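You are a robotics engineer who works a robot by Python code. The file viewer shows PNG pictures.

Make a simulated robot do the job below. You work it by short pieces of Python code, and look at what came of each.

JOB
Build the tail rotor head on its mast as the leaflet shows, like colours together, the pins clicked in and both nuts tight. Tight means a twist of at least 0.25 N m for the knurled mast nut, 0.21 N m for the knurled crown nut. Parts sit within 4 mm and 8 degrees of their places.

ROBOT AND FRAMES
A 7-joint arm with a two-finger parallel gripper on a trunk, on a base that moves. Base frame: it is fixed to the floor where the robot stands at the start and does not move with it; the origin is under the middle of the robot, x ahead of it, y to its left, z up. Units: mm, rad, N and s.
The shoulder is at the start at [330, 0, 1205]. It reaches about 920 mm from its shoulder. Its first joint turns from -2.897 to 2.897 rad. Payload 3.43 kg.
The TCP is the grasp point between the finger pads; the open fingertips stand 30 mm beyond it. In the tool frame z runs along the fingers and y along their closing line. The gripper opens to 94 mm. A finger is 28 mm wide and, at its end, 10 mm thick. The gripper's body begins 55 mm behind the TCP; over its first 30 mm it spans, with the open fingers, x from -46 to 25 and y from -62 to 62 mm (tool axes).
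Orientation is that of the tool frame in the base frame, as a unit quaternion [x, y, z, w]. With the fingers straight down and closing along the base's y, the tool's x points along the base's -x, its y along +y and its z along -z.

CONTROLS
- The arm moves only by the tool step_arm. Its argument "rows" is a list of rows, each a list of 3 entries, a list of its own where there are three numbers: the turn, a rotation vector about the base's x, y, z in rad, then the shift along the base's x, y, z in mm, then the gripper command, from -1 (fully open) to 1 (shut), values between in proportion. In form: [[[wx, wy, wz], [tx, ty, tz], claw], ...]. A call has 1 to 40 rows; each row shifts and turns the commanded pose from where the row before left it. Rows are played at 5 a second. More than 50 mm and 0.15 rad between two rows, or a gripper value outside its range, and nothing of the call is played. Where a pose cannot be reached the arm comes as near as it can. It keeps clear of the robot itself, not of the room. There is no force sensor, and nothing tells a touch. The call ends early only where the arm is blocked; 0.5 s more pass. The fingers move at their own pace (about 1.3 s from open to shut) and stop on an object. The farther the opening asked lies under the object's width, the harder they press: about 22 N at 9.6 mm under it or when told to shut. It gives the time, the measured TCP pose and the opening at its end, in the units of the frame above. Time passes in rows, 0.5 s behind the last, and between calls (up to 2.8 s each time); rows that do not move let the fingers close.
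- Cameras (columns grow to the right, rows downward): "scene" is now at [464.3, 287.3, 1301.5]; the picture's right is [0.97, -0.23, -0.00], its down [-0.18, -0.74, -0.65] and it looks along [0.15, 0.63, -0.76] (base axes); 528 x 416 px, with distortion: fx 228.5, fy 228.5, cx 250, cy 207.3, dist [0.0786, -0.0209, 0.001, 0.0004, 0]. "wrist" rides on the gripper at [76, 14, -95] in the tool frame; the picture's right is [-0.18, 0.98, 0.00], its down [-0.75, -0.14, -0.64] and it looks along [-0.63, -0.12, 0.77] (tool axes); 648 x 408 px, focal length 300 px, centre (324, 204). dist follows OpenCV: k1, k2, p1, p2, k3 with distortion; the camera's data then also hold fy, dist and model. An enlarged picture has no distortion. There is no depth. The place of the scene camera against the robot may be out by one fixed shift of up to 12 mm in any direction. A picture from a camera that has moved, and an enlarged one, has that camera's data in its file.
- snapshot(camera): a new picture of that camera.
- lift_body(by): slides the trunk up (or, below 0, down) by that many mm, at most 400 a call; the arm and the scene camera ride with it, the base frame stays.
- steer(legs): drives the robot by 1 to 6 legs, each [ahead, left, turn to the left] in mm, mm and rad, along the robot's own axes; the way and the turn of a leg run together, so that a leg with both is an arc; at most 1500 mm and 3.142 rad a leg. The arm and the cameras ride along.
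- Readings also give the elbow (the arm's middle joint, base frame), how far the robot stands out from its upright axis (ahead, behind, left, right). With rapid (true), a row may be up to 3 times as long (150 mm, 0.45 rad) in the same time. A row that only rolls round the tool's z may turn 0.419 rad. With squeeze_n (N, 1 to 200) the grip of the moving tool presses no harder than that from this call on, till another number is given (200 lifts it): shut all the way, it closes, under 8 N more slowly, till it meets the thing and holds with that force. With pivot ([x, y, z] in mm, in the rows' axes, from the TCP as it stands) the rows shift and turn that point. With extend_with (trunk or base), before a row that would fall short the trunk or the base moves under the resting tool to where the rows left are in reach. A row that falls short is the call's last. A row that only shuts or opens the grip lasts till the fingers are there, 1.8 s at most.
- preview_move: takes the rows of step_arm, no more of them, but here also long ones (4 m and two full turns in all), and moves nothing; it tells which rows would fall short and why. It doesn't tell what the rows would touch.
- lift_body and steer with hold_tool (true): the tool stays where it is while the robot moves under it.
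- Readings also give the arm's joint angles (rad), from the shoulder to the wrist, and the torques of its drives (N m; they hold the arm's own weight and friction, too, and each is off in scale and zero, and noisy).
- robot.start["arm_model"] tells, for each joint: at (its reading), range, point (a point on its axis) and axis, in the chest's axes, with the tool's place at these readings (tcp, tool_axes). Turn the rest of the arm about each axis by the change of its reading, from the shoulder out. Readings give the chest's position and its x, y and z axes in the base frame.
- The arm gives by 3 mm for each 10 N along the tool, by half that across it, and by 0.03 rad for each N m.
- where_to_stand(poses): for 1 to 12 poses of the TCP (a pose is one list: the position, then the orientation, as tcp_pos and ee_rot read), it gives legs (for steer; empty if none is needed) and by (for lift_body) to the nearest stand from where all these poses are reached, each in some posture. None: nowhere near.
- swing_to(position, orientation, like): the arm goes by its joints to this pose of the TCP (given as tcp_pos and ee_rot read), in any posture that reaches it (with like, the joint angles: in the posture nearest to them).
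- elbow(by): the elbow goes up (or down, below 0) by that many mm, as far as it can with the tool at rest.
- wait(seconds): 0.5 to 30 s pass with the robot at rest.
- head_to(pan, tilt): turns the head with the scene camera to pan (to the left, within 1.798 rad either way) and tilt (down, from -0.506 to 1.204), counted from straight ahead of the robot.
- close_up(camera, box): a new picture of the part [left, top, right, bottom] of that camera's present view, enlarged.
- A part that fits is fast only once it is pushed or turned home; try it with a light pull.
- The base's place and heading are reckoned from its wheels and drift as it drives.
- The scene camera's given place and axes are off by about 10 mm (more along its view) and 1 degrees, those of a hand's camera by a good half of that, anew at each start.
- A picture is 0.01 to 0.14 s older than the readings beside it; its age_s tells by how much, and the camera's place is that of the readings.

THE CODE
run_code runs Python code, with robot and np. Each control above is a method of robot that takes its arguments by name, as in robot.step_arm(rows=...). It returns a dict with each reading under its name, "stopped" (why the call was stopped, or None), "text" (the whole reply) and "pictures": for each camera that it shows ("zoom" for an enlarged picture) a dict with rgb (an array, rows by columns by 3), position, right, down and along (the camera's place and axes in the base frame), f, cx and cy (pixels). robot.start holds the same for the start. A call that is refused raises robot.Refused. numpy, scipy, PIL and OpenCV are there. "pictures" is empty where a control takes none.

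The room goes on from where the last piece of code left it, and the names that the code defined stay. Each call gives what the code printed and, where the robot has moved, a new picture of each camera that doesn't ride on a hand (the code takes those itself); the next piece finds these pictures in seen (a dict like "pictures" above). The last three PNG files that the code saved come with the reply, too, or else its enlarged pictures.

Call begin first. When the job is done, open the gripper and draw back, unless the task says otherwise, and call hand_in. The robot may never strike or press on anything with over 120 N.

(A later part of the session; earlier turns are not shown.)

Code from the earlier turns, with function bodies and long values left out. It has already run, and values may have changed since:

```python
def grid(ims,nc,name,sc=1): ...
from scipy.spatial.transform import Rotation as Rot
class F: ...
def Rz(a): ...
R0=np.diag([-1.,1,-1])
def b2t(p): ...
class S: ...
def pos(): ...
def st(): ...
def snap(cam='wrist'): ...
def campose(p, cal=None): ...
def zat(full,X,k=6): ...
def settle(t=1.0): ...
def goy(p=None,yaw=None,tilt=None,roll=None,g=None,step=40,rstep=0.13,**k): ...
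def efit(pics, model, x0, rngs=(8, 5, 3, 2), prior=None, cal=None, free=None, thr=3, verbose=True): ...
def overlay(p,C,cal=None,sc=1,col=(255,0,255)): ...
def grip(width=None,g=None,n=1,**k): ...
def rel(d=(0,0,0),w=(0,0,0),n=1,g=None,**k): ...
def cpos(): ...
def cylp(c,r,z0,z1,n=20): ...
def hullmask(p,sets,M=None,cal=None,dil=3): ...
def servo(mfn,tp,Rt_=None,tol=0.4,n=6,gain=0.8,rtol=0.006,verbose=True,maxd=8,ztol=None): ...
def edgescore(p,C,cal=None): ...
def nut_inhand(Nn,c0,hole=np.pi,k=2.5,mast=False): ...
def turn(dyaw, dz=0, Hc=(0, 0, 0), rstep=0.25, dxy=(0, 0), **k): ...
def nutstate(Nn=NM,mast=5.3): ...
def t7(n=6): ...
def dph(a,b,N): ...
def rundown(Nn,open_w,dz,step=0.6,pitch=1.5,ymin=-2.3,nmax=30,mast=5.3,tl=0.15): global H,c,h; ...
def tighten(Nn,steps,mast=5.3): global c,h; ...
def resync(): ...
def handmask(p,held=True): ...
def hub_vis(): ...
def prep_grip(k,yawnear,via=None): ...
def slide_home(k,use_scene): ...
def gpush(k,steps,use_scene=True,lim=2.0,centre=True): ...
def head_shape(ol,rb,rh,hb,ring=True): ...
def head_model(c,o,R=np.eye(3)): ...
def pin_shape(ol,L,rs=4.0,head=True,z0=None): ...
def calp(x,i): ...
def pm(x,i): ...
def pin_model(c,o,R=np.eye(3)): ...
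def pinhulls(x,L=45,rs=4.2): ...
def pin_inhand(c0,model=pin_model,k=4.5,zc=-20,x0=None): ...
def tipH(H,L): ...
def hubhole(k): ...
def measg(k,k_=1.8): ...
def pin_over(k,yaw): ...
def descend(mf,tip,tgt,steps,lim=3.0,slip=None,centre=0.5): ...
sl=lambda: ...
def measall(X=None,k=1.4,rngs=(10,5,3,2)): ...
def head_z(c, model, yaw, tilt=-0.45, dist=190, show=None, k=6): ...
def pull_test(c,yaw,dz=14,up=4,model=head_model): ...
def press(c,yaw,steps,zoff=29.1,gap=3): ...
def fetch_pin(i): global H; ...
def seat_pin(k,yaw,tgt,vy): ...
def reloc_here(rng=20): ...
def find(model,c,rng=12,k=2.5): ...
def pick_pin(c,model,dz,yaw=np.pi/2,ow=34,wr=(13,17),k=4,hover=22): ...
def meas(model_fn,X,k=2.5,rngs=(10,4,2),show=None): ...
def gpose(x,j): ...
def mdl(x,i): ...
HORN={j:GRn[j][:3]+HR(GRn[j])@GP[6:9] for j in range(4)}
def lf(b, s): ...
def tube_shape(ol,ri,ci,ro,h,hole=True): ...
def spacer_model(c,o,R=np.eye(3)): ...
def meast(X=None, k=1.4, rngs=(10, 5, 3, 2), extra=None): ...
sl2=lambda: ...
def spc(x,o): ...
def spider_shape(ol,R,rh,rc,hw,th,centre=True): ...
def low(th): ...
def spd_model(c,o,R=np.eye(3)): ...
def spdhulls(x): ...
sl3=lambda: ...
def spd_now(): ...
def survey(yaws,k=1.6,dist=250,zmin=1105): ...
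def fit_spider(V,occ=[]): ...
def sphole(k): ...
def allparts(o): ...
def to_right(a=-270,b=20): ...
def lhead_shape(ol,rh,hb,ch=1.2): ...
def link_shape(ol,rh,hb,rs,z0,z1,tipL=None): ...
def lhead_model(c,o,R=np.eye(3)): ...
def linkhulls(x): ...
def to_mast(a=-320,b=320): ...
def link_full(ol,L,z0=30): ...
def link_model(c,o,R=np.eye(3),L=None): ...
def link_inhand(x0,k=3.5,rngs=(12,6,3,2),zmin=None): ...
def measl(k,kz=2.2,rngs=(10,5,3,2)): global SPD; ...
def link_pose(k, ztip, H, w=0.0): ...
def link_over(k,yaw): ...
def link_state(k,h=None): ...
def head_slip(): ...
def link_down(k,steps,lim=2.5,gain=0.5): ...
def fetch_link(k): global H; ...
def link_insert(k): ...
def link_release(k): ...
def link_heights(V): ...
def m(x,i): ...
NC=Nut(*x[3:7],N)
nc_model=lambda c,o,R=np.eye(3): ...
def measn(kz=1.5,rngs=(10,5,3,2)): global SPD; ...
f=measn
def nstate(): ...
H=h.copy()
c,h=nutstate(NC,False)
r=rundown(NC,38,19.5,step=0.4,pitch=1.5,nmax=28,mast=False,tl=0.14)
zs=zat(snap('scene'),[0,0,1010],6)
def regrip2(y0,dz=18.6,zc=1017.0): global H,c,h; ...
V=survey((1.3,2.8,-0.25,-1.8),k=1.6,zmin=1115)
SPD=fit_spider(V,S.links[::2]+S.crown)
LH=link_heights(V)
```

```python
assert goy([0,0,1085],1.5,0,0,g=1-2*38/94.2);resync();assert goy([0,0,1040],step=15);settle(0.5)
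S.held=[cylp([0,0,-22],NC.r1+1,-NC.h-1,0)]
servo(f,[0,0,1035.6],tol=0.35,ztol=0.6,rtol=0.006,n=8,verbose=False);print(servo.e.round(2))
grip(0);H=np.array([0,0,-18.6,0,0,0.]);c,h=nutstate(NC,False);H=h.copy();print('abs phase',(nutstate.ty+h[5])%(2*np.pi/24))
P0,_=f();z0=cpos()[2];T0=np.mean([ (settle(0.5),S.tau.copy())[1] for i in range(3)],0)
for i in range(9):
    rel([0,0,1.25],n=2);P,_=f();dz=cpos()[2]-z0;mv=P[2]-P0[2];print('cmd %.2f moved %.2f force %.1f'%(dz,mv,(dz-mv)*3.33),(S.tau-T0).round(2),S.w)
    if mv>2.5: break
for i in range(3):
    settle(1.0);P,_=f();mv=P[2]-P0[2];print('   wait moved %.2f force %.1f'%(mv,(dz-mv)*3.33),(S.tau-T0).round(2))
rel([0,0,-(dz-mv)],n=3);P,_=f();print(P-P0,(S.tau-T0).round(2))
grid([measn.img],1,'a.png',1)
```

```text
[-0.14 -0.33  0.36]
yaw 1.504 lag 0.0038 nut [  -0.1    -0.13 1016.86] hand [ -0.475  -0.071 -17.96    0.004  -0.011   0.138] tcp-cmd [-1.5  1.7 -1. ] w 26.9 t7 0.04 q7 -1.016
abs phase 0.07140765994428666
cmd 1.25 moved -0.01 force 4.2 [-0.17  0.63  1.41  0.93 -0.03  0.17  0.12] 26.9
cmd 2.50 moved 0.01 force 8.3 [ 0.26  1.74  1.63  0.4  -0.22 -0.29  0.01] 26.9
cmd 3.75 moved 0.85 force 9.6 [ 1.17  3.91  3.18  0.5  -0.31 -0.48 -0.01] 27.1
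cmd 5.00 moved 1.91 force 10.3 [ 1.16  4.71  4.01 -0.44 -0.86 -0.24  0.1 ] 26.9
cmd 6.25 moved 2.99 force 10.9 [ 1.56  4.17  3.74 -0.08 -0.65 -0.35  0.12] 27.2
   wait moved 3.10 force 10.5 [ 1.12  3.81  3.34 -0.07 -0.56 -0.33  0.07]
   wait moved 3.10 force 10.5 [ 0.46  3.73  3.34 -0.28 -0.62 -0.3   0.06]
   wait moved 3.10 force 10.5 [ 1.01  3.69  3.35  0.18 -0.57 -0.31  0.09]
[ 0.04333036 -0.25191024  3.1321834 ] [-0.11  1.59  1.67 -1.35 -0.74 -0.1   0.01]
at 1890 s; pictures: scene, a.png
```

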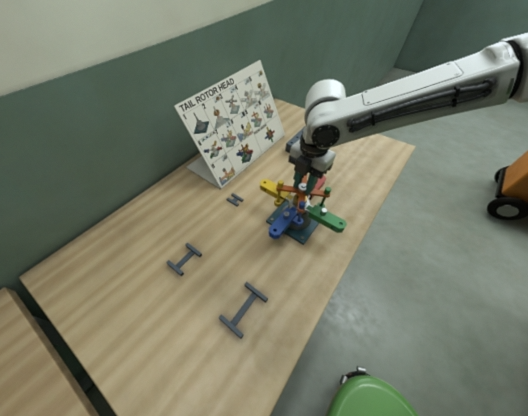

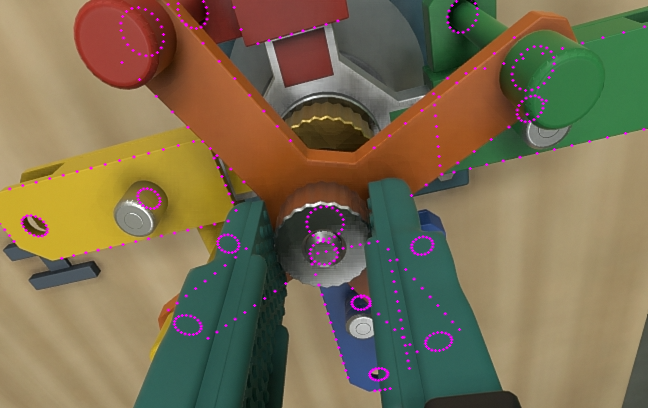

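```python
def regrip3(y0,dz=18.0,zc=1017.0,tol=0.35,g=1,**k):
    global H,c,h
    grip(38);S.held=[cylp([0,0,-dz],NC.r1+1,-NC.h-1,0)]
    if abs(y0-S.yaw)>0.01: rel([0,0,1]);turn(y0-S.yaw,0,(0,0,0),rstep=0.4)
    settle(0.5);resync()
    servo(f,[0,0,zc+dz],tol=tol,ztol=0.6,rtol=0.006,n=8,verbose=False);print('  regrip',servo.e.round(2),'t7 open %.3f'%t7(3))
    grip(g=g,**k);settle(1.0);H=np.array([0,0,-dz,0,0,0.]);c,h=nutstate(NC,False);H=h.copy();print('  abs phase %.3f'%((nutstate.ty+h[5])%(2*np.pi/24)),'spd %.2f'%np.degrees(SPD[5]))
def pulltest(n=9,step=1.25,stop=1.8):
    P0,_=f();z0=cpos()[2];T0=np.mean([ (settle(0.5),S.tau.copy())[1] for i in range(3)],0)
    for i in range(n):
        rel([0,0,step],n=2);P,_=f();dz=cpos()[2]-z0;mv=P[2]-P0[2];print('cmd %.2f moved %.2f force %.1f'%(dz,mv,(dz-mv)*3.33),(S.tau-T0).round(2),S.w)
        if mv>stop: break
    rel([0,0,-(dz-mv)],n=3)
regrip3(1.5,squeeze_n=200)
pulltest()
r=robot.step_arm(rows=[[[0,0,0],[0,0,0],1.0]]);print(r['text'])
```

```text
regrip [ 0.1  -0.04 -0.36] t7 open 0.023
yaw 1.500 lag -0.0005 nut [  -0.16    0.03 1017.2 ] hand [  0.106  -0.005 -17.85   -0.01    0.024   0.14 ] tcp-cmd [-0.4  0.9  0.4] w 26.9 t7 0.0 q7 -1.005
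  abs phase 0.069 spd 26.00
cmd 1.25 moved -0.00 force 4.2 [ 0.12  0.83  0.64 -0.16 -0.14 -0.12 -0.02] 26.9
cmd 2.50 moved 0.00 force 8.3 [ 0.24  0.89  1.65 -0.26 -0.37 -0.18  0.03] 26.9
cmd 3.75 moved -0.00 force 12.5 [ 0.04  2.22  2.75  0.06 -0.69 -0.19  0.1 ] 26.9
cmd 5.00 moved 0.87 force 13.8 [ 0.63  4.4   4.21  0.26 -0.64 -0.13  0.03] 27.1
cmd 6.25 moved 1.11 force 17.1 [ 0.47  4.33  3.92  0.19 -0.78 -0.04  0.07] 27.1
cmd 7.50 moved 2.13 force 17.9 [ 0.57  4.32  4.15  0.17 -0.87 -0.05 -0.02] 27.3
time_s: 1906.6
tcp_pos: [308.4, 837.7, 1036.4]
ee_rot: [0.744, -0.668, 0.0, 0.002]
width: 27.1
joint angles: [1.611, 1.623, -2.04, 2.072, 1.377, -1.14, -1.011]
joint torques: [0.01, 21.26, 8.73, -1.26, -1.66, 0.67, 0.08]
elbow: [11.7, 735.6, 1387.6]
joints allow a turn about the tool's z of: [4.363, -1.92]
trunk travel left (down, up): [-581.0, 29.0]
robot x, y, heading: [-392.1, 1038.1, 0.178]
stands out: [707.0, 450.0, 338.0, 440.0]
chest position: [-70.0, 1098.3, 1384.0]
chest axes: [[0.9844, 0.1761, 0.0], [-0.1761, 0.9844, 0.0], [0.0, 0.0, 1.0]]
head pan, tilt: [-0.899, 0.899]
at 1907 s; pictures: scene, 4915_zoom.png, 4918_zoom.png, 4921_zoom.png
```

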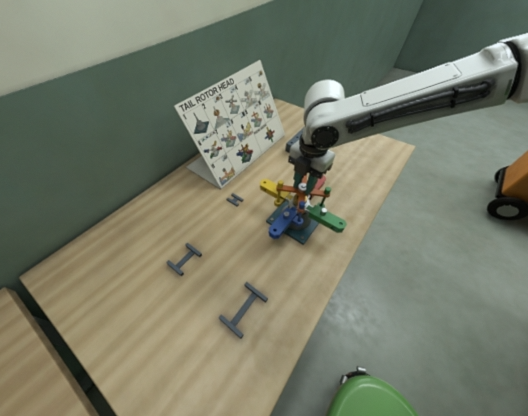

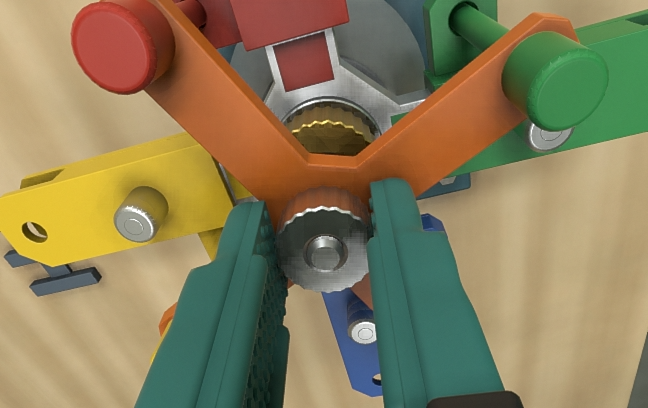

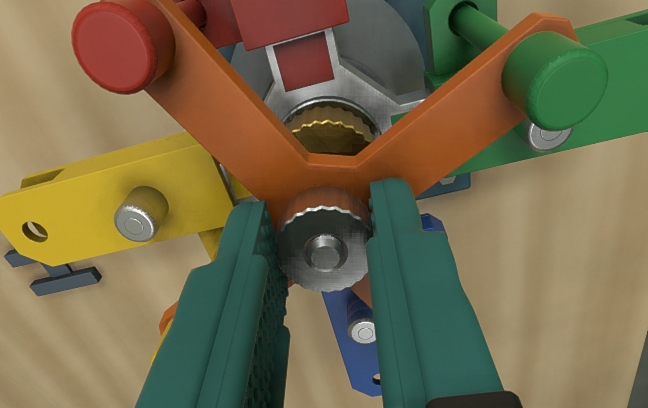

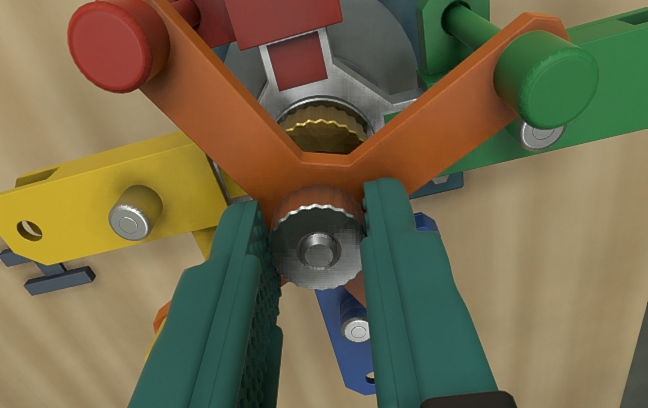

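```python
print({k:v for k,v in robot.start['arm_model'].items()} if isinstance(robot.start['arm_model'],dict) else robot.start['arm_model'])
regrip3(1.5)
def twist_scan(steps,nr=3):
    global h
    a0=nutstate.ty+h[5];tot=0;cum=0
    for s_ in steps:
        turn(-s_,0,(0,0,0),rstep=0.2);ts=[S.tau[6]]+[(settle(0.5),S.tau[6])[1] for i in range(nr)];cum+=s_
        P,R=f();h=nut_inhand(NC,H[:3],hole=2.0,k=3.2);ty=Rot.from_matrix(R@R0).as_euler('ZYX')[0];cy=Rot.from_matrix(Rz(-F.psi)@S.cRb@R0).as_euler('ZYX')[0]
        a=ty+h[5];d=dph(a+s_/2,a0,24)-s_/2;a0=a;tot+=d;nutstate.ty=ty
        print('cum %.3f nut %.3f ph %.3f lag %.4f'%(cum,tot,h[5]%(np.pi/12),dph(ty,cy,1)),'t7',np.array(ts),'w',S.w,'hand',h[:3].round(2),'spd %.2f'%np.degrees(SPD[5]))
twist_scan([0.005]*6+[0.02]*14)
```

```text
{'at': [-1.7277, 1.80991, 1.06343, 1.74009, -1.92405, -2.00992, -0.15499], 'range': [[-2.86234, 2.86234], [-1.15192, 2.16421], [-2.56563, 2.56563], [0.03491, 2.56563], [-2.86234, 2.86234], [-2.00713, 2.00713], [-3.00197, 3.00197]], 'point': [[-0.2, -0.2, 100.3], [-0.1, -0.2, 0.3], [-17.0, 106.6, 26.6], [-23.4, 356.7, 105.9], [70.7, 377.7, 162.5], [260.8, 282.7, 257.6], [260.8, 282.7, 187.6]], 'axis': [[0.0001, 0.0001, -1.0], [0.9877, 0.1562, 0.0001], [-0.1518, 0.9596, 0.237], [0.4477, 0.2805, -0.849], [0.8942, -0.1392, 0.4255], [-0.1537, -0.9881, -0.0001], [0.0004, 0.0001, -1.0]], 'slides': [False, False, False, False, False, False, False], 'tcp': [260.9, 282.7, 52.6], 'tool_axes': [[-1.0, -0.0007, -0.0004], [-0.0007, 1.0, 0.0001], [0.0004, 0.0001, -1.0]]}
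  regrip [-0.22 -0.22  0.2 ] t7 open -0.003
yaw 1.502 lag 0.0011 nut [  -0.09   -0.25 1017.  ] hand [ -0.298  -0.022 -17.485  -0.005  -0.016   0.145] tcp-cmd [-0.8  1.7  0.7] w 26.7 t7 0.03 q7 -1.009
  abs phase 0.077 spd 26.22
cum 0.005 nut -0.002 ph 0.144 lag 0.0063 t7 [ 0.   -0.02  0.04  0.  ] w 26.7 hand [ -0.26  -0.04 -17.58] spd 26.26
cum 0.010 nut -0.007 ph 0.146 lag 0.0036 t7 [0.19 0.1  0.13 0.14] w 26.7 hand [ -0.15  -0.09 -17.69] spd 26.09
cum 0.015 nut -0.007 ph 0.145 lag 0.0087 t7 [0.   0.06 0.06 0.08] w 26.7 hand [ -0.15  -0.08 -17.67] spd 26.14
cum 0.020 nut -0.010 ph 0.149 lag 0.0078 t7 [0.15 0.11 0.15 0.08] w 26.7 hand [ -0.06  -0.09 -17.76] spd 26.02
cum 0.025 nut -0.010 ph 0.155 lag 0.0063 t7 [0.15 0.13 0.11 0.09] w 26.7 hand [ -0.01  -0.07 -17.75] spd 25.91
cum 0.030 nut -0.014 ph 0.157 lag 0.0060 t7 [0.11 0.16 0.12 0.13] w 26.9 hand [ -0.08  -0.09 -17.65] spd 25.90
cum 0.050 nut -0.018 ph 0.174 lag 0.0048 t7 [0.23 0.1  0.12 0.08] w 27.0 hand [  0.13  -0.09 -17.71] spd 25.58
cum 0.070 nut -0.030 ph 0.183 lag 0.0030 t7 [0.18 0.15 0.11 0.13] w 27.0 hand [  0.16  -0.08 -17.74] spd 25.20
cum 0.090 nut -0.036 ph 0.193 lag 0.0081 t7 [0.19 0.13 0.06 0.12] w 27.0 hand [  0.25  -0.09 -17.73] spd 24.96
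cum 0.110 nut -0.035 ph 0.216 lag 0.0061 t7 [0.06 0.12 0.12 0.05] w 27.1 hand [  0.38  -0.06 -17.71] spd 24.84
cum 0.130 nut -0.038 ph 0.234 lag 0.0045 t7 [0.15 0.15 0.14 0.07] w 27.2 hand [  0.54  -0.12 -17.6 ] spd 24.64
cum 0.150 nut -0.048 ph 0.240 lag 0.0087 t7 [0.17 0.11 0.03 0.03] w 27.2 hand [  0.57  -0.04 -17.74] spd 24.51
cum 0.170 nut -0.043 ph 0.006 lag 0.0053 t7 [0.07 0.12 0.11 0.1 ] w 27.2 hand [  0.82  -0.13 -17.6 ] spd 24.40
cum 0.190 nut -0.046 ph 0.025 lag 0.0038 t7 [0.14 0.15 0.2  0.1 ] w 27.2 hand [  0.91  -0.11 -17.57] spd 24.22
cum 0.210 nut -0.050 ph 0.042 lag 0.0030 t7 [0.14 0.12 0.05 0.05] w 27.2 hand [  0.69  -0.03 -17.86] spd 24.23
cum 0.230 nut -0.048 ph 0.058 lag 0.0087 t7 [0.1  0.17 0.07 0.14] w 27.1 hand [  0.73  -0.04 -17.78] spd 24.23
cum 0.250 nut -0.053 ph 0.077 lag 0.0045 t7 [0.1  0.16 0.05 0.07] w 27.1 hand [  1.17  -0.05 -17.72] spd 24.20
cum 0.270 nut -0.062 ph 0.084 lag 0.0087 t7 [0.1  0.14 0.04 0.11] w 27.1 hand [  0.94  -0.   -17.75] spd 24.24
cum 0.290 nut -0.052 ph 0.119 lag 0.0039 t7 [0.1  0.1  0.03 0.02] w 27.1 hand [  0.55  -0.04 -17.82] spd 24.27
cum 0.310 nut -0.050 ph 0.143 lag 0.0020 t7 [0.09 0.06 0.05 0.07] w 27.0 hand [  0.49  -0.14 -17.71] spd 24.51
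at 1952 s; pictures: scene, 5097_zoom.png, 5103_zoom.png, 5105_zoom.png
```

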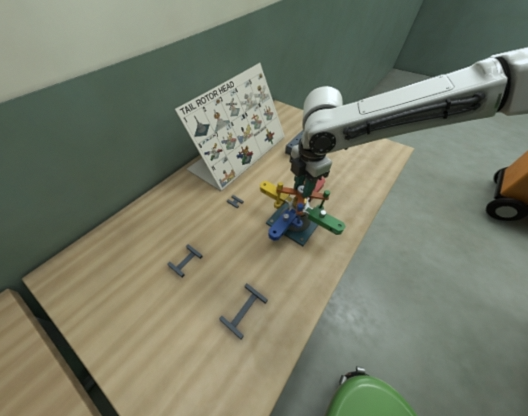

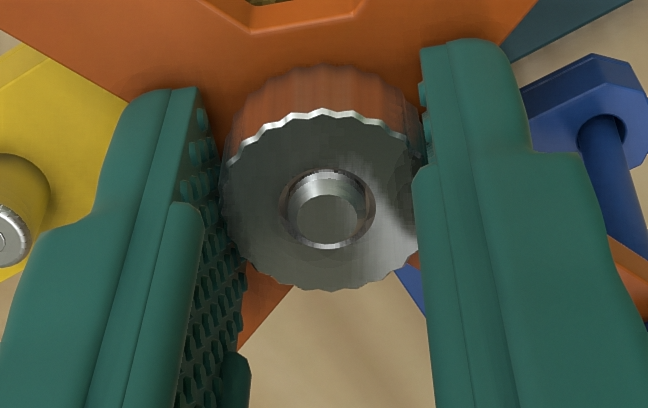

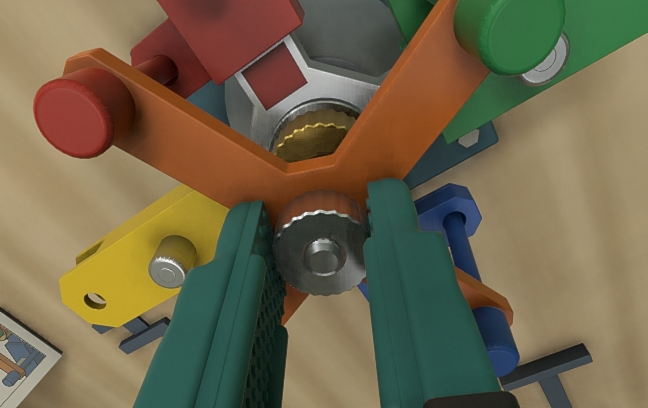

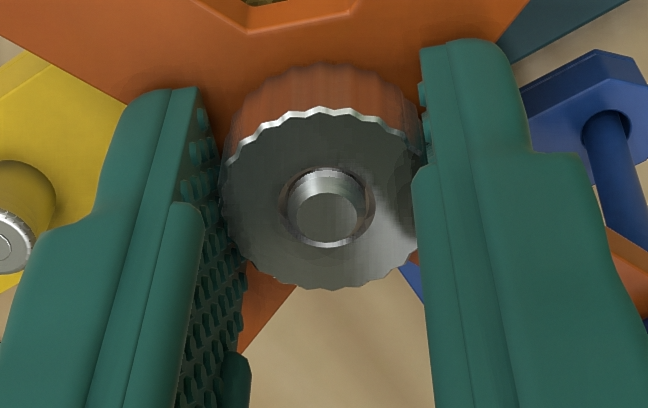

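```python
grip(40);grip(66);S.held=[];resync()
def nut_abs(k=3.5,show=False):
    # pose of the crown nut in the mast frame, from the last measn picture
    c=measn.c;z=handmask(zat(measn.w,[0,0,1012],k),False);hullmask(z,[cylp([0,0,1016],5.0,0,3)],z['mask'],cal=c,dil=1);o=campose(z,c)[0];an=np.arctan2(o[1],o[0]);c0=np.array([0,0,1017.])
    phs=np.arange(24)/24*2*np.pi/24;ph=phs[np.argmax([edgescore(z,NC.teeth(c0,an,p,hole=2.0,ph0=p),c) for p in phs])]
    m=lambda x,i:NC.teeth(x[:3],an,x[3],np.eye(3),2.0,ph)
    x=efit([z],m,np.r_[c0,ph],rngs=(5,3,2),cal=lambda x,i:c,prior=lambda x:x[:2]/0.15*0.5,verbose=False,thr=1.5);nut_abs.img=overlay(z,m(x,0),c);x[3]%=np.pi/12;return x
P,R=f();print(np.degrees(SPD[5]),nut_abs().round(3))
yaw=SPD[5]+np.pi/4-0.005;goy(None,yaw);settle(0.5)
servo(f,[SPD[0],SPD[1],cpos()[2]],tol=0.6,ztol=3,n=3)
rel([0,0,1030-servo.P[2]],n=3);settle(0.5)
servo(f,[SPD[0],SPD[1],1026.3],tol=0.45,ztol=0.8,n=6)
print(np.degrees(SPD[5]),nut_abs().round(3),t7(4))
grid([measn.img,nut_abs.img],2,'a.png',1.4)
```

```text
24.46522910736448 [  -0.151    0.165 1016.684    0.025]
 servo [-0.2  -1.59 -1.3 ] [ 2.3 -3.6 -3.2] read [-0.6 -0.8 -0.7] cmd [-0.4 -1.5  0. ] n 257 in 0.89
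 servo [-0.19  0.01 -1.  ] [ 2.2 -3.9 -2.9] read [-2.2  1.6 -0.3] cmd [-0.4 -0.2  0. ] n 245 in 0.89
 servo [-0.34  0.17 -4.  ] [ 1.9 -3.9 -2.9] read [-1.   2.2 -3.7] cmd [-0.2 -0.3 -2.7] n 236 in 0.91
 servo [ 0.42  0.52 -0.74] [ 2.2 -4.2 -2.9] read [0.4 2.  0. ] cmd [ 0.  -0.3  0.5] n 223 in 0.91
 servo [ 0.04 -0.67 -0.39] [ 1.3 -4.7 -3.2] read [ 0.3 -0.2 -0.1] cmd [-0.3 -0.7  1.1] n 238 in 0.87
 servo [0.69 0.01 0.05] [ 1.3 -4.4 -3. ] read [ 1.4  0.4 -0.4] cmd [-0.3 -0.2  1.1] n 244 in 0.95
 servo [-0.04  0.81  0.41] [ 1.1 -3.8 -3.1] read [-0.8  1.7  1.5] cmd [-0.9 -0.2  1.1] n 232 in 0.95
 servo [-0.99  0.3  -0.35] [ 1.4 -4.3 -3.2] read [-1.1  1.2  0.2] cmd [-0.9 -0.8  0.8] n 243 in 0.95
24.427099715048094 [  -0.041    0.071 1016.783    0.027] 0.017499999999999998
at 1964 s; pictures: scene, a.png
```

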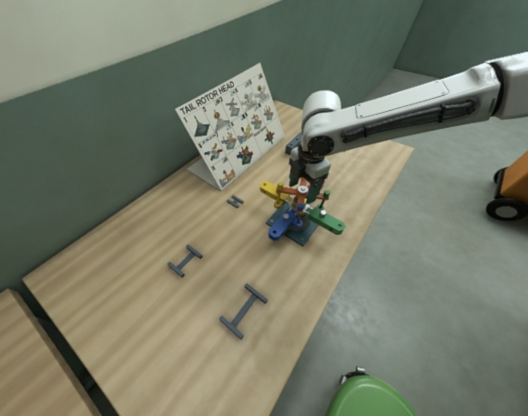

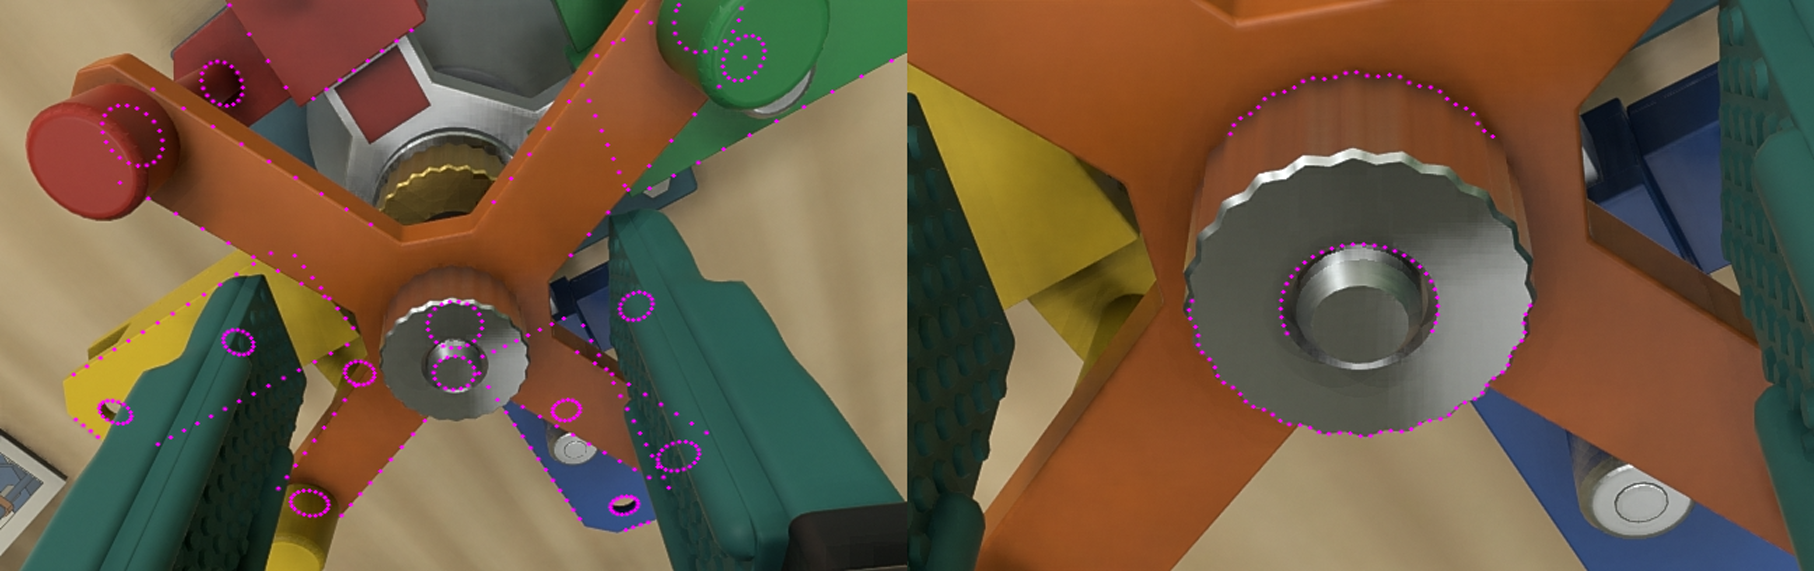

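```python
grip(0);settle(0.5);P,R=f();print(S.w,np.degrees(SPD[5]).round(2),nut_abs().round(3),t7(4))
for s_ in [0.01,0.01,0.02,0.02,0.02,0.02]:
    turn(s_,0,(0,0,0),rstep=0.2);ts=[S.tau[6]]+[(settle(0.5),S.tau[6])[1] for i in range(3)]
    P,R=f();print(s_,'spd %.2f'%np.degrees(SPD[5]),SPD[:3].round(2),'nut',nut_abs().round(3),'t7',np.array(ts),S.w)
    if abs(ts[0])>0.7: break
grid([measn.img,nut_abs.img],2,'a.png',1.4)
```

```text
52.5 24.31 [  -0.02     0.146 1016.695    0.024] 0.0475
0.01 spd 24.76 [  -0.52   -0.48 1003.7 ] nut [  -0.056    0.025 1016.777    0.03 ] t7 [-0.24 -0.06 -0.06 -0.06] 52.5
0.01 spd 25.20 [  -0.51   -0.43 1003.7 ] nut [  -0.049    0.09  1016.729    0.035] t7 [-0.23 -0.11 -0.04 -0.03] 52.6
0.02 spd 26.14 [  -0.49   -0.47 1003.7 ] nut [  -0.041    0.135 1016.669    0.051] t7 [-0.25 -0.14 -0.06 -0.06] 52.6
0.02 spd 27.39 [  -0.42   -0.45 1003.71] nut [  -0.028    0.101 1016.774    0.071] t7 [-0.38 -0.13 -0.1  -0.04] 52.6
0.02 spd 28.55 [  -0.41   -0.5  1003.7 ] nut [  -0.029    0.101 1016.689    0.087] t7 [-0.26 -0.1  -0.07 -0.06] 52.6
0.02 spd 29.65 [  -0.38   -0.48 1003.7 ] nut [  -0.036    0.096 1016.716    0.104] t7 [-0.25 -0.13 -0.07 -0.04] 52.3
at 1979 s; pictures: scene, a.png
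```

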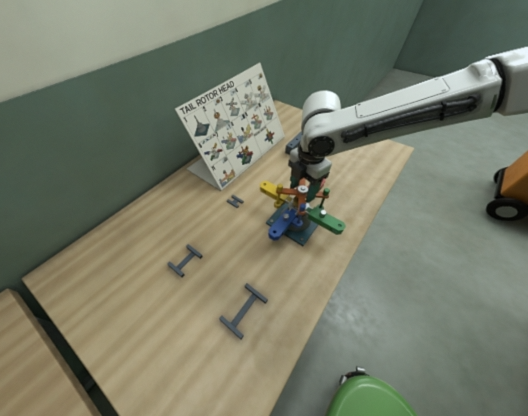

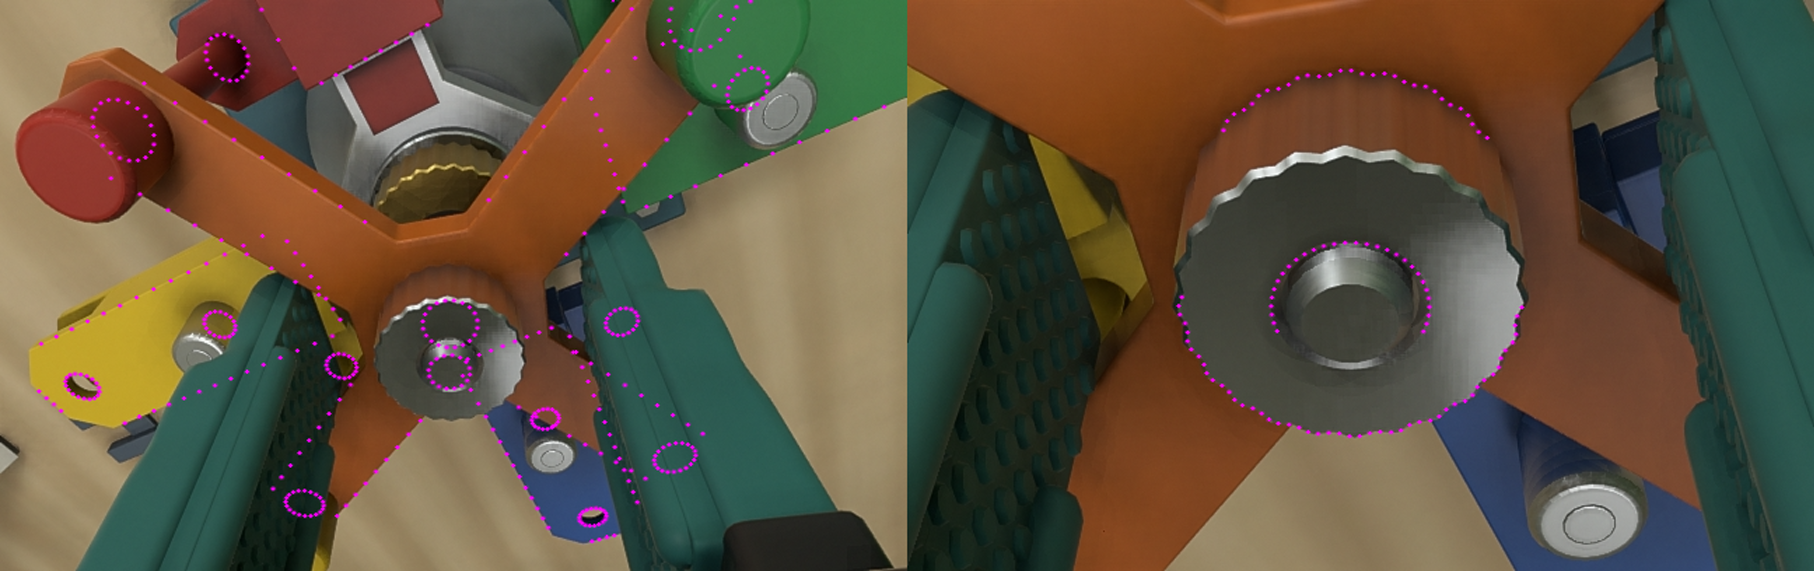

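```python
AM=robot.start['arm_model']
def jac():
    q=S.q;R=np.eye(3);t=np.zeros(3);ax=[];pt=[]
    for i in range(7):
        a=np.array(AM['axis'][i]);p=np.array(AM['point'][i]);ax.append(R@a);pt.append(R@p+t)
        Ri=Rot.from_rotvec(a*(q[i]-AM['at'][i])).as_matrix();t=t+R@(p-Ri@p);R=R@Ri
    tcp=R@np.array(AM['tcp'])+t;C=Rz(-F.psi)@np.array(S.r['chest axes']).T
    ax=np.array(ax)@C.T;pt=np.array(pt)@C.T;tcp=C@tcp;cp=tcp-[0,0,24]
    return np.array([np.cross(ax[i],cp-pt[i])/1000 for i in range(7)]),ax,tcp+b2t(S.chest)
J,ax,tc=jac();print(J.round(3),tc,pos())
for d in ([1.16,4.71,4.01,-0.44,-0.86,-0.24],[0.57,4.32,4.15,0.17,-0.87,-0.05]): print(np.linalg.lstsq(J[:6],d,rcond=None)[0].round(1))
grip(58);grip(66);rel([0,0,11],n=3)
regrip3(S.yaw,dz=18.3,zc=1016.8)
def tau(n=3): return np.mean([(settle(0.5),S.tau.copy())[1] for i in range(n)],0)
J,ax,tc=jac();P0,R=f();c0=cpos().copy();T0=tau();ex=Rz(S.yaw)@[1,0,0];Rh=Rz(S.yaw)
for i in range(8):
    rel(ex*0.8,n=2);t1=S.tau.copy();P,_=f();mv=(P-P0)@Rh;dc=(cpos()-c0)@Rh
    print('cmd',dc.round(2),'moved',mv.round(2),'F(defl) %.1f'%((dc-mv)[0]*6.67),'F(tau)',(np.linalg.lstsq(J[:6],(t1-T0)[:6],rcond=None)[0]@Rh).round(1),'t7',t1[6],S.w)
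    if mv[0]>2.0: break
rel(-ex*(dc-mv)[0],n=2)
```

```text
[[-0.325 -0.326 -0.   ]
 [-0.013 -0.392  0.314]
 [ 0.395 -0.01   0.336]
 [-0.039  0.448  0.025]
 [-0.122  0.171 -0.058]
 [ 0.202  0.107 -0.002]
 [ 0.    -0.    -0.   ]] [   0.14624334   -1.52116622 1026.14739238] [   0.15172395   -0.61427771 1025.7       ]
[-1.1 -1.8 12.9]
[-0.7 -0.6 13.1]
  regrip [ 0.28  0.32 -0.31] t7 open 0.000
yaw 1.310 lag 0.0027 nut [   0.08    0.18 1017.19] hand [  0.417  -0.226 -17.806   0.014   0.03    0.111] tcp-cmd [-0.9  1.3  0.1] w 27.0 t7 -0.06 q7 -0.815
  abs phase 0.112 spd 30.74
cmd [0.8 0.  0. ] moved [ 0.   -0.01 -0.  ] F(defl) 5.3 F(tau) [1.  3.1 3.4] t7 0.05 27.0
cmd [1.6 0.  0. ] moved [ 0.09  0.08 -0.05] F(defl) 10.1 F(tau) [3.5 2.7 2.5] t7 0.04 27.0
cmd [2.4 0.  0. ] moved [0.08 0.1  0.  ] F(defl) 15.5 F(tau) [4.2 2.3 1.7] t7 -0.04 27.0
cmd [3.2 0.  0. ] moved [ 0.21  0.04 -0.02] F(defl) 20.0 F(tau) [ 5.7 -0.4  1.8] t7 -0.11 27.0
cmd [4. 0. 0.] moved [0.25 0.02 0.09] F(defl) 25.0 F(tau) [ 8.4 -0.9 -0.2] t7 -0.01 27.0
cmd [4.8 0.  0. ] moved [ 0.13 -0.15  0.13] F(defl) 31.1 F(tau) [ 7.6 -1.6 -0.3] t7 0.0 27.0
cmd [5.6 0.  0. ] moved [ 0.19 -0.16  0.15] F(defl) 36.1 F(tau) [ 9.9 -3.7 -1.8] t7 -0.07 27.0
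cmd [6.4 0.  0. ] moved [ 0.42 -0.13  0.17] F(defl) 39.9 F(tau) [11.  -1.1 -0.2] t7 0.03 27.0
at 1996 s; pictures: scene, 5251_zoom.png, 5254_zoom.png, 5257_zoom.png
```

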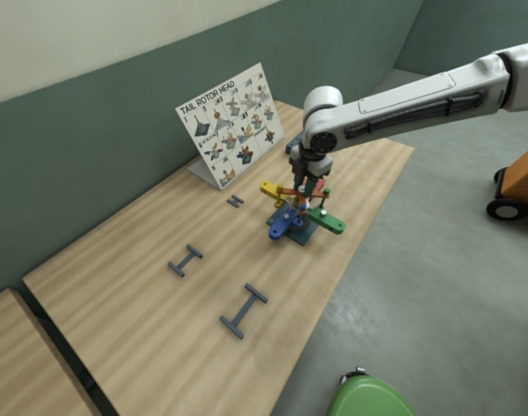

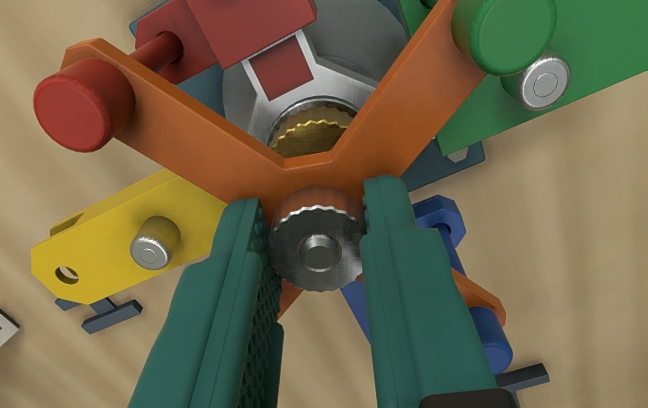

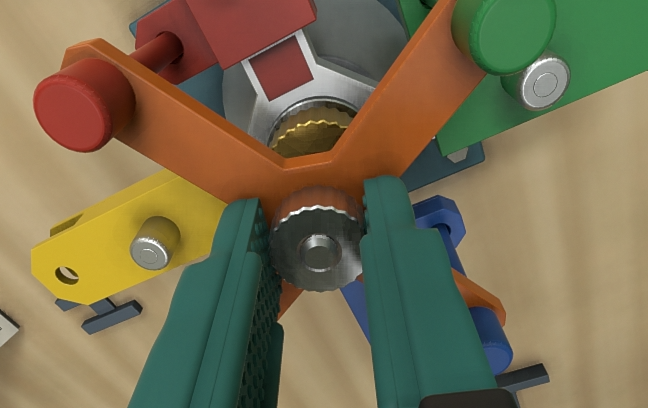

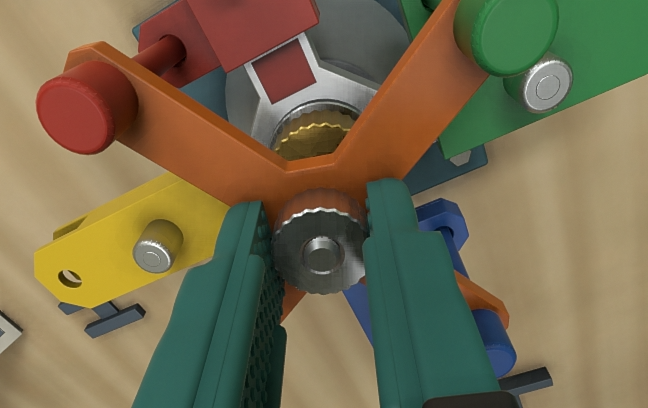

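```python
def sidetest(ex_sign=1,steps=[4,2,1.5,1.5,1.5,1.5,1.5,1.5,1.5],stop=1.6):
    J,ax,tc=jac();P0,R=f();c0=cpos().copy();T0=tau();Rh=Rz(S.yaw);ex=Rh@[ex_sign,0,0];h0=nut_inhand(NC,H[:3],hole=2.0,k=3.2)
    for s_ in steps:
        rel(ex*s_,n=2);t1=S.tau.copy();P,_=f();mv=(P-P0)@Rh;dc=(cpos()-c0)@Rh;hh=nut_inhand(NC,H[:3],hole=2.0,k=3.2)
        print('cmd %.1f'%dc[0],'moved',mv.round(2),'in hand',(hh-h0)[:3].round(2),'F(tau)',(np.linalg.lstsq(J[:6],(t1-T0)[:6],rcond=None)[0]@Rh).round(1),'t7',t1[6],S.w)
        if abs(hh[0]-h0[0])>stop: break
    for i in range(2):
        settle(1.0);hh=nut_inhand(NC,H[:3],hole=2.0,k=3.2);print('   wait',(hh-h0)[:3].round(2),(np.linalg.lstsq(J[:6],(S.tau-T0)[:6],rcond=None)[0]@Rh).round(1))
    rel(-Rh@[dc[0]+(hh-h0)[0],0,0],n=3)
sidetest();grid([nut_inhand.img],1,'a.png',1)
```

```text
cmd 4.0 moved [ 0.24 -0.05  0.06] in hand [0.03 0.06 0.04] F(tau) [ 6.7 -1.7 -2.1] t7 -0.07 27.0
cmd 6.0 moved [ 0.41  0.1  -0.02] in hand [-0.3   0.08 -0.12] F(tau) [10.8 -3.7 -2.6] t7 -0.07 27.0
cmd 7.5 moved [2.2  0.04 0.13] in hand [  8.89  -1.72 -13.93] F(tau) [10.9 -3.2 -3.4] t7 -0.05 26.9
   wait [  8.75  -1.72 -13.97] [10.6 -4.1 -4.2]
   wait [ 13.83  -2.37 -20.62] [10.  -3.1 -3.5]
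at 2002 s; pictures: scene, a.png
```

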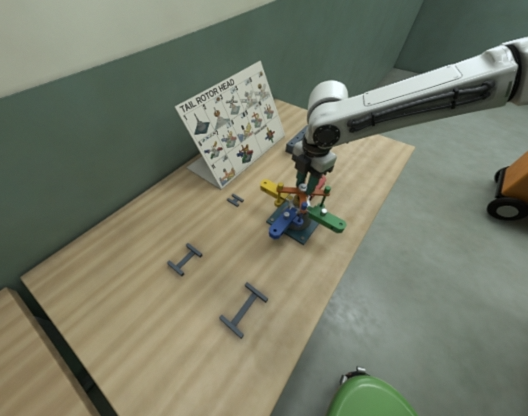

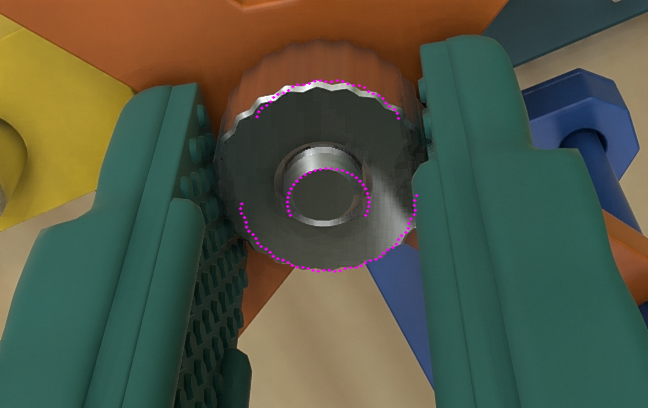

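```python
print(S.w,S.tau,pos(),cpos());w0=snap();z0=zat(w0,[0,0,1010],2)
P,R=f(rngs=(14,6,3,2));print(P,np.degrees(SPD[5]))
grip(44);settle(0.5);resync();S.held=[]
P,R=f(rngs=(14,6,3,2));print(P,np.degrees(SPD[5]),nut_abs())
grid([z0['rgb'],measn.img],2,'a.png',1.4)
```

```text
27.0 [ 7.12 25.43  6.83 -4.22 -2.77 -2.31 -0.13] [  -1.6921564    -9.12192751 1035.        ] [  -2.88543135  -14.27265508 1034.91546329]
[  -1.97303968   -7.11259518 1035.60696254] 32.869807917042
[  -4.10485462  -13.28596482 1036.57009548] 32.59916569737759 [  -0.05839237    0.36880415 1016.64892114    0.16670727]
at 2003 s; pictures: scene, a.png
```

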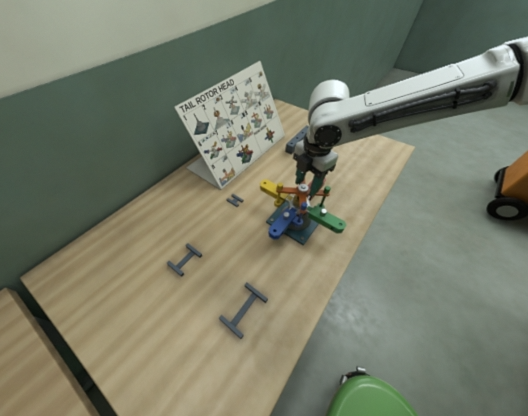

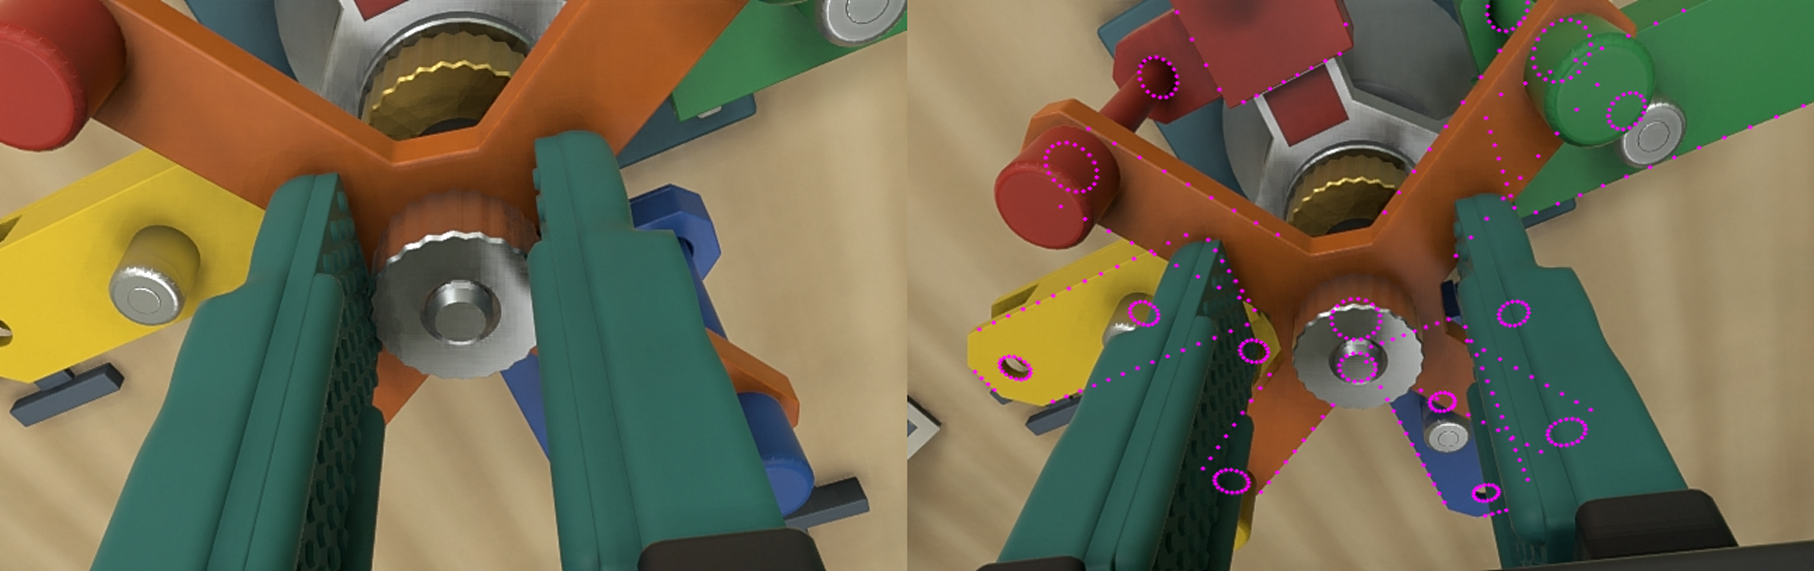

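```python
rel([0,0,2]);goy([0,0,1038],step=8)
regrip3(3.2,dz=18.3,zc=1016.8)
S.na=None;S.ntot=0.167
def nutrep(tag=''):
    P,R=f();x=nut_abs();ref=S.ntot;S.ntot=ref+dph(x[3]+0.06,ref,24)-0.06
    print(tag,'nut %.3f'%S.ntot,'z %.2f'%x[2],'spd %.2f'%np.degrees(SPD[5]),'tcp',P.round(1),'yaw %.2f'%S.yaw,'w',S.w);return P
nutrep('start')
for i in range(6):
    turn(-0.3 if i<2 else -0.55,0,(0,0,0),rstep=0.2);t=S.tau[6];nutrep('t7 %.2f'%t)
grid([measn.img,nut_abs.img],2,'a.png',1.4)
```

```text
regrip [-0.01  0.07 -0.01] t7 open 0.003
yaw 3.197 lag 0.0013 nut [   0.08   -0.19 1017.26] hand [  0.021  -0.079 -17.527   0.002   0.      0.113] tcp-cmd [0.3 0.5 0.4] w 26.7 t7 0.04 q7 -2.677
  abs phase 0.169 spd 31.23
start nut 0.163 z 1017.02 spd 31.23 tcp [   0.2   -0.2 1034.8] yaw 3.20 w 26.7
t7 0.09 nut 0.156 z 1017.18 spd 30.77 tcp [   0.3   -0.1 1035.4] yaw 2.90 w 26.7
t7 0.29 nut 0.028 z 1017.10 spd 30.32 tcp [   0.1    0.5 1035. ] yaw 2.60 w 26.8
t7 0.13 nut 0.040 z 1016.88 spd 29.26 tcp [  -0.5    0.3 1034.9] yaw 2.05 w 27.1
t7 0.12 nut 0.031 z 1016.89 spd 29.23 tcp [  -0.2   -0.4 1034.9] yaw 1.50 w 27.1
t7 0.06 nut 0.015 z 1017.04 spd 28.81 tcp [  -0.4   -0.1 1034.6] yaw 0.95 w 27.0
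t7 0.02 nut 0.003 z 1017.09 spd 28.50 tcp [  -0.6    0.1 1034.7] yaw 0.40 w 27.1
at 2018 s; pictures: scene, a.png
```

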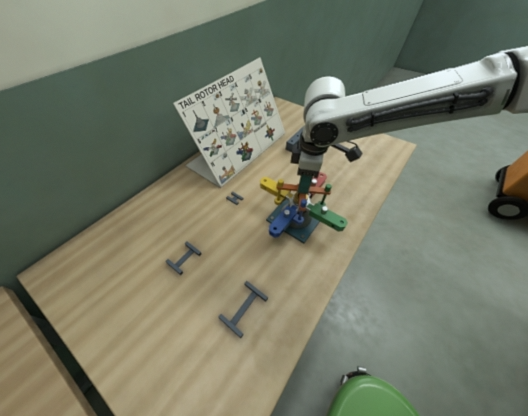

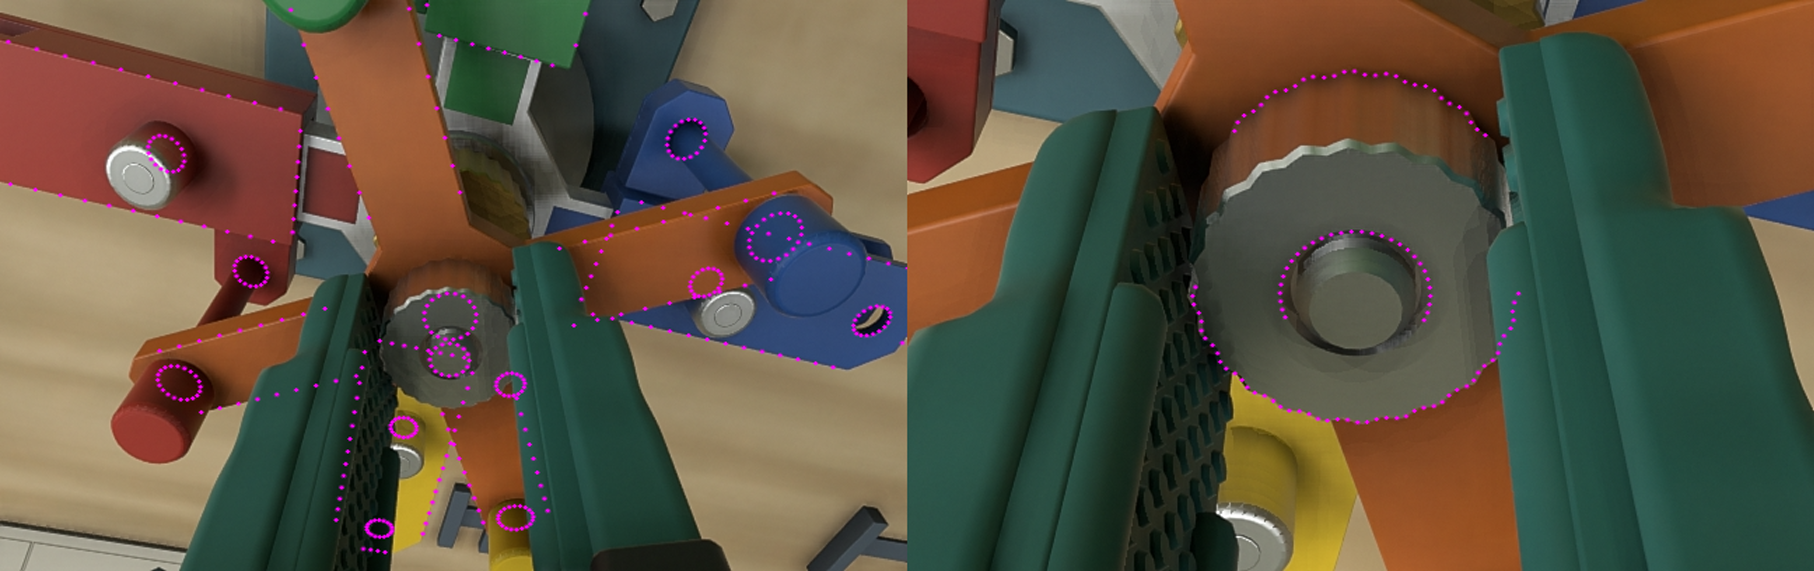

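```python
def grip_spider(near=1.2):
    grip(40);S.held=[];rel([0,0,3]);P,R=f()
    yaw=SPD[5]+np.pi/4-0.003;yaw+=np.pi/2*np.round((near-yaw)/(np.pi/2))
    turn(yaw-S.yaw,0,(0,0,0),rstep=0.3);grip(66);settle(0.5);resync()
    servo(f,[SPD[0],SPD[1],1038],tol=0.6,ztol=3,n=3,verbose=False);assert np.abs(servo.e[:2]).max()<1.6
    rel([0,0,1027.5-servo.P[2]],n=3);settle(0.5)
    servo(f,[SPD[0],SPD[1],1026.3],tol=0.5,ztol=0.9,n=6,verbose=False);print('  spider grip',servo.e.round(2),'t7 open %.3f'%t7(3))
    grip(0);settle(0.5);assert 51<S.w<54.5;nutrep('gripped')
def leave_spider():
    grip(58);grip(66);rel([0,0,11.5],n=3)
grip_spider()
for i in range(8):
    d=min(0.03,np.radians(36.3)-SPD[5])
    if d<0.004: break
    turn(d,0,(0,0,0),rstep=0.2);t=S.tau[6];settle(0.5);t2=S.tau[6];P,R=f();x=nut_abs();S.ntot+=dph(x[3],S.ntot,24);print('t7',t,t2,'nut %.3f'%S.ntot,'spd %.2f'%np.degrees(SPD[5]))
    if abs(t)>0.7: break
grid([measn.img,nut_abs.img],2,'a.png',1.4)
```

```text
spider grip [ 0.44 -0.2   0.11] t7 open 0.013
gripped nut 0.002 z 1016.67 spd 28.35 tcp [  -0.5   -0.5 1025.8] yaw 1.28 w 52.4
t7 -0.4 -0.21 nut 0.021 spd 29.49
t7 -0.49 -0.25 nut 0.046 spd 30.98
t7 -0.45 -0.21 nut 0.076 spd 32.45
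t7 -0.46 -0.2 nut 0.105 spd 34.20
t7 -0.46 -0.21 nut 0.133 spd 35.91
t7 -0.3 -0.12 nut 0.138 spd 36.33
at 2036 s; pictures: scene, a.png
```

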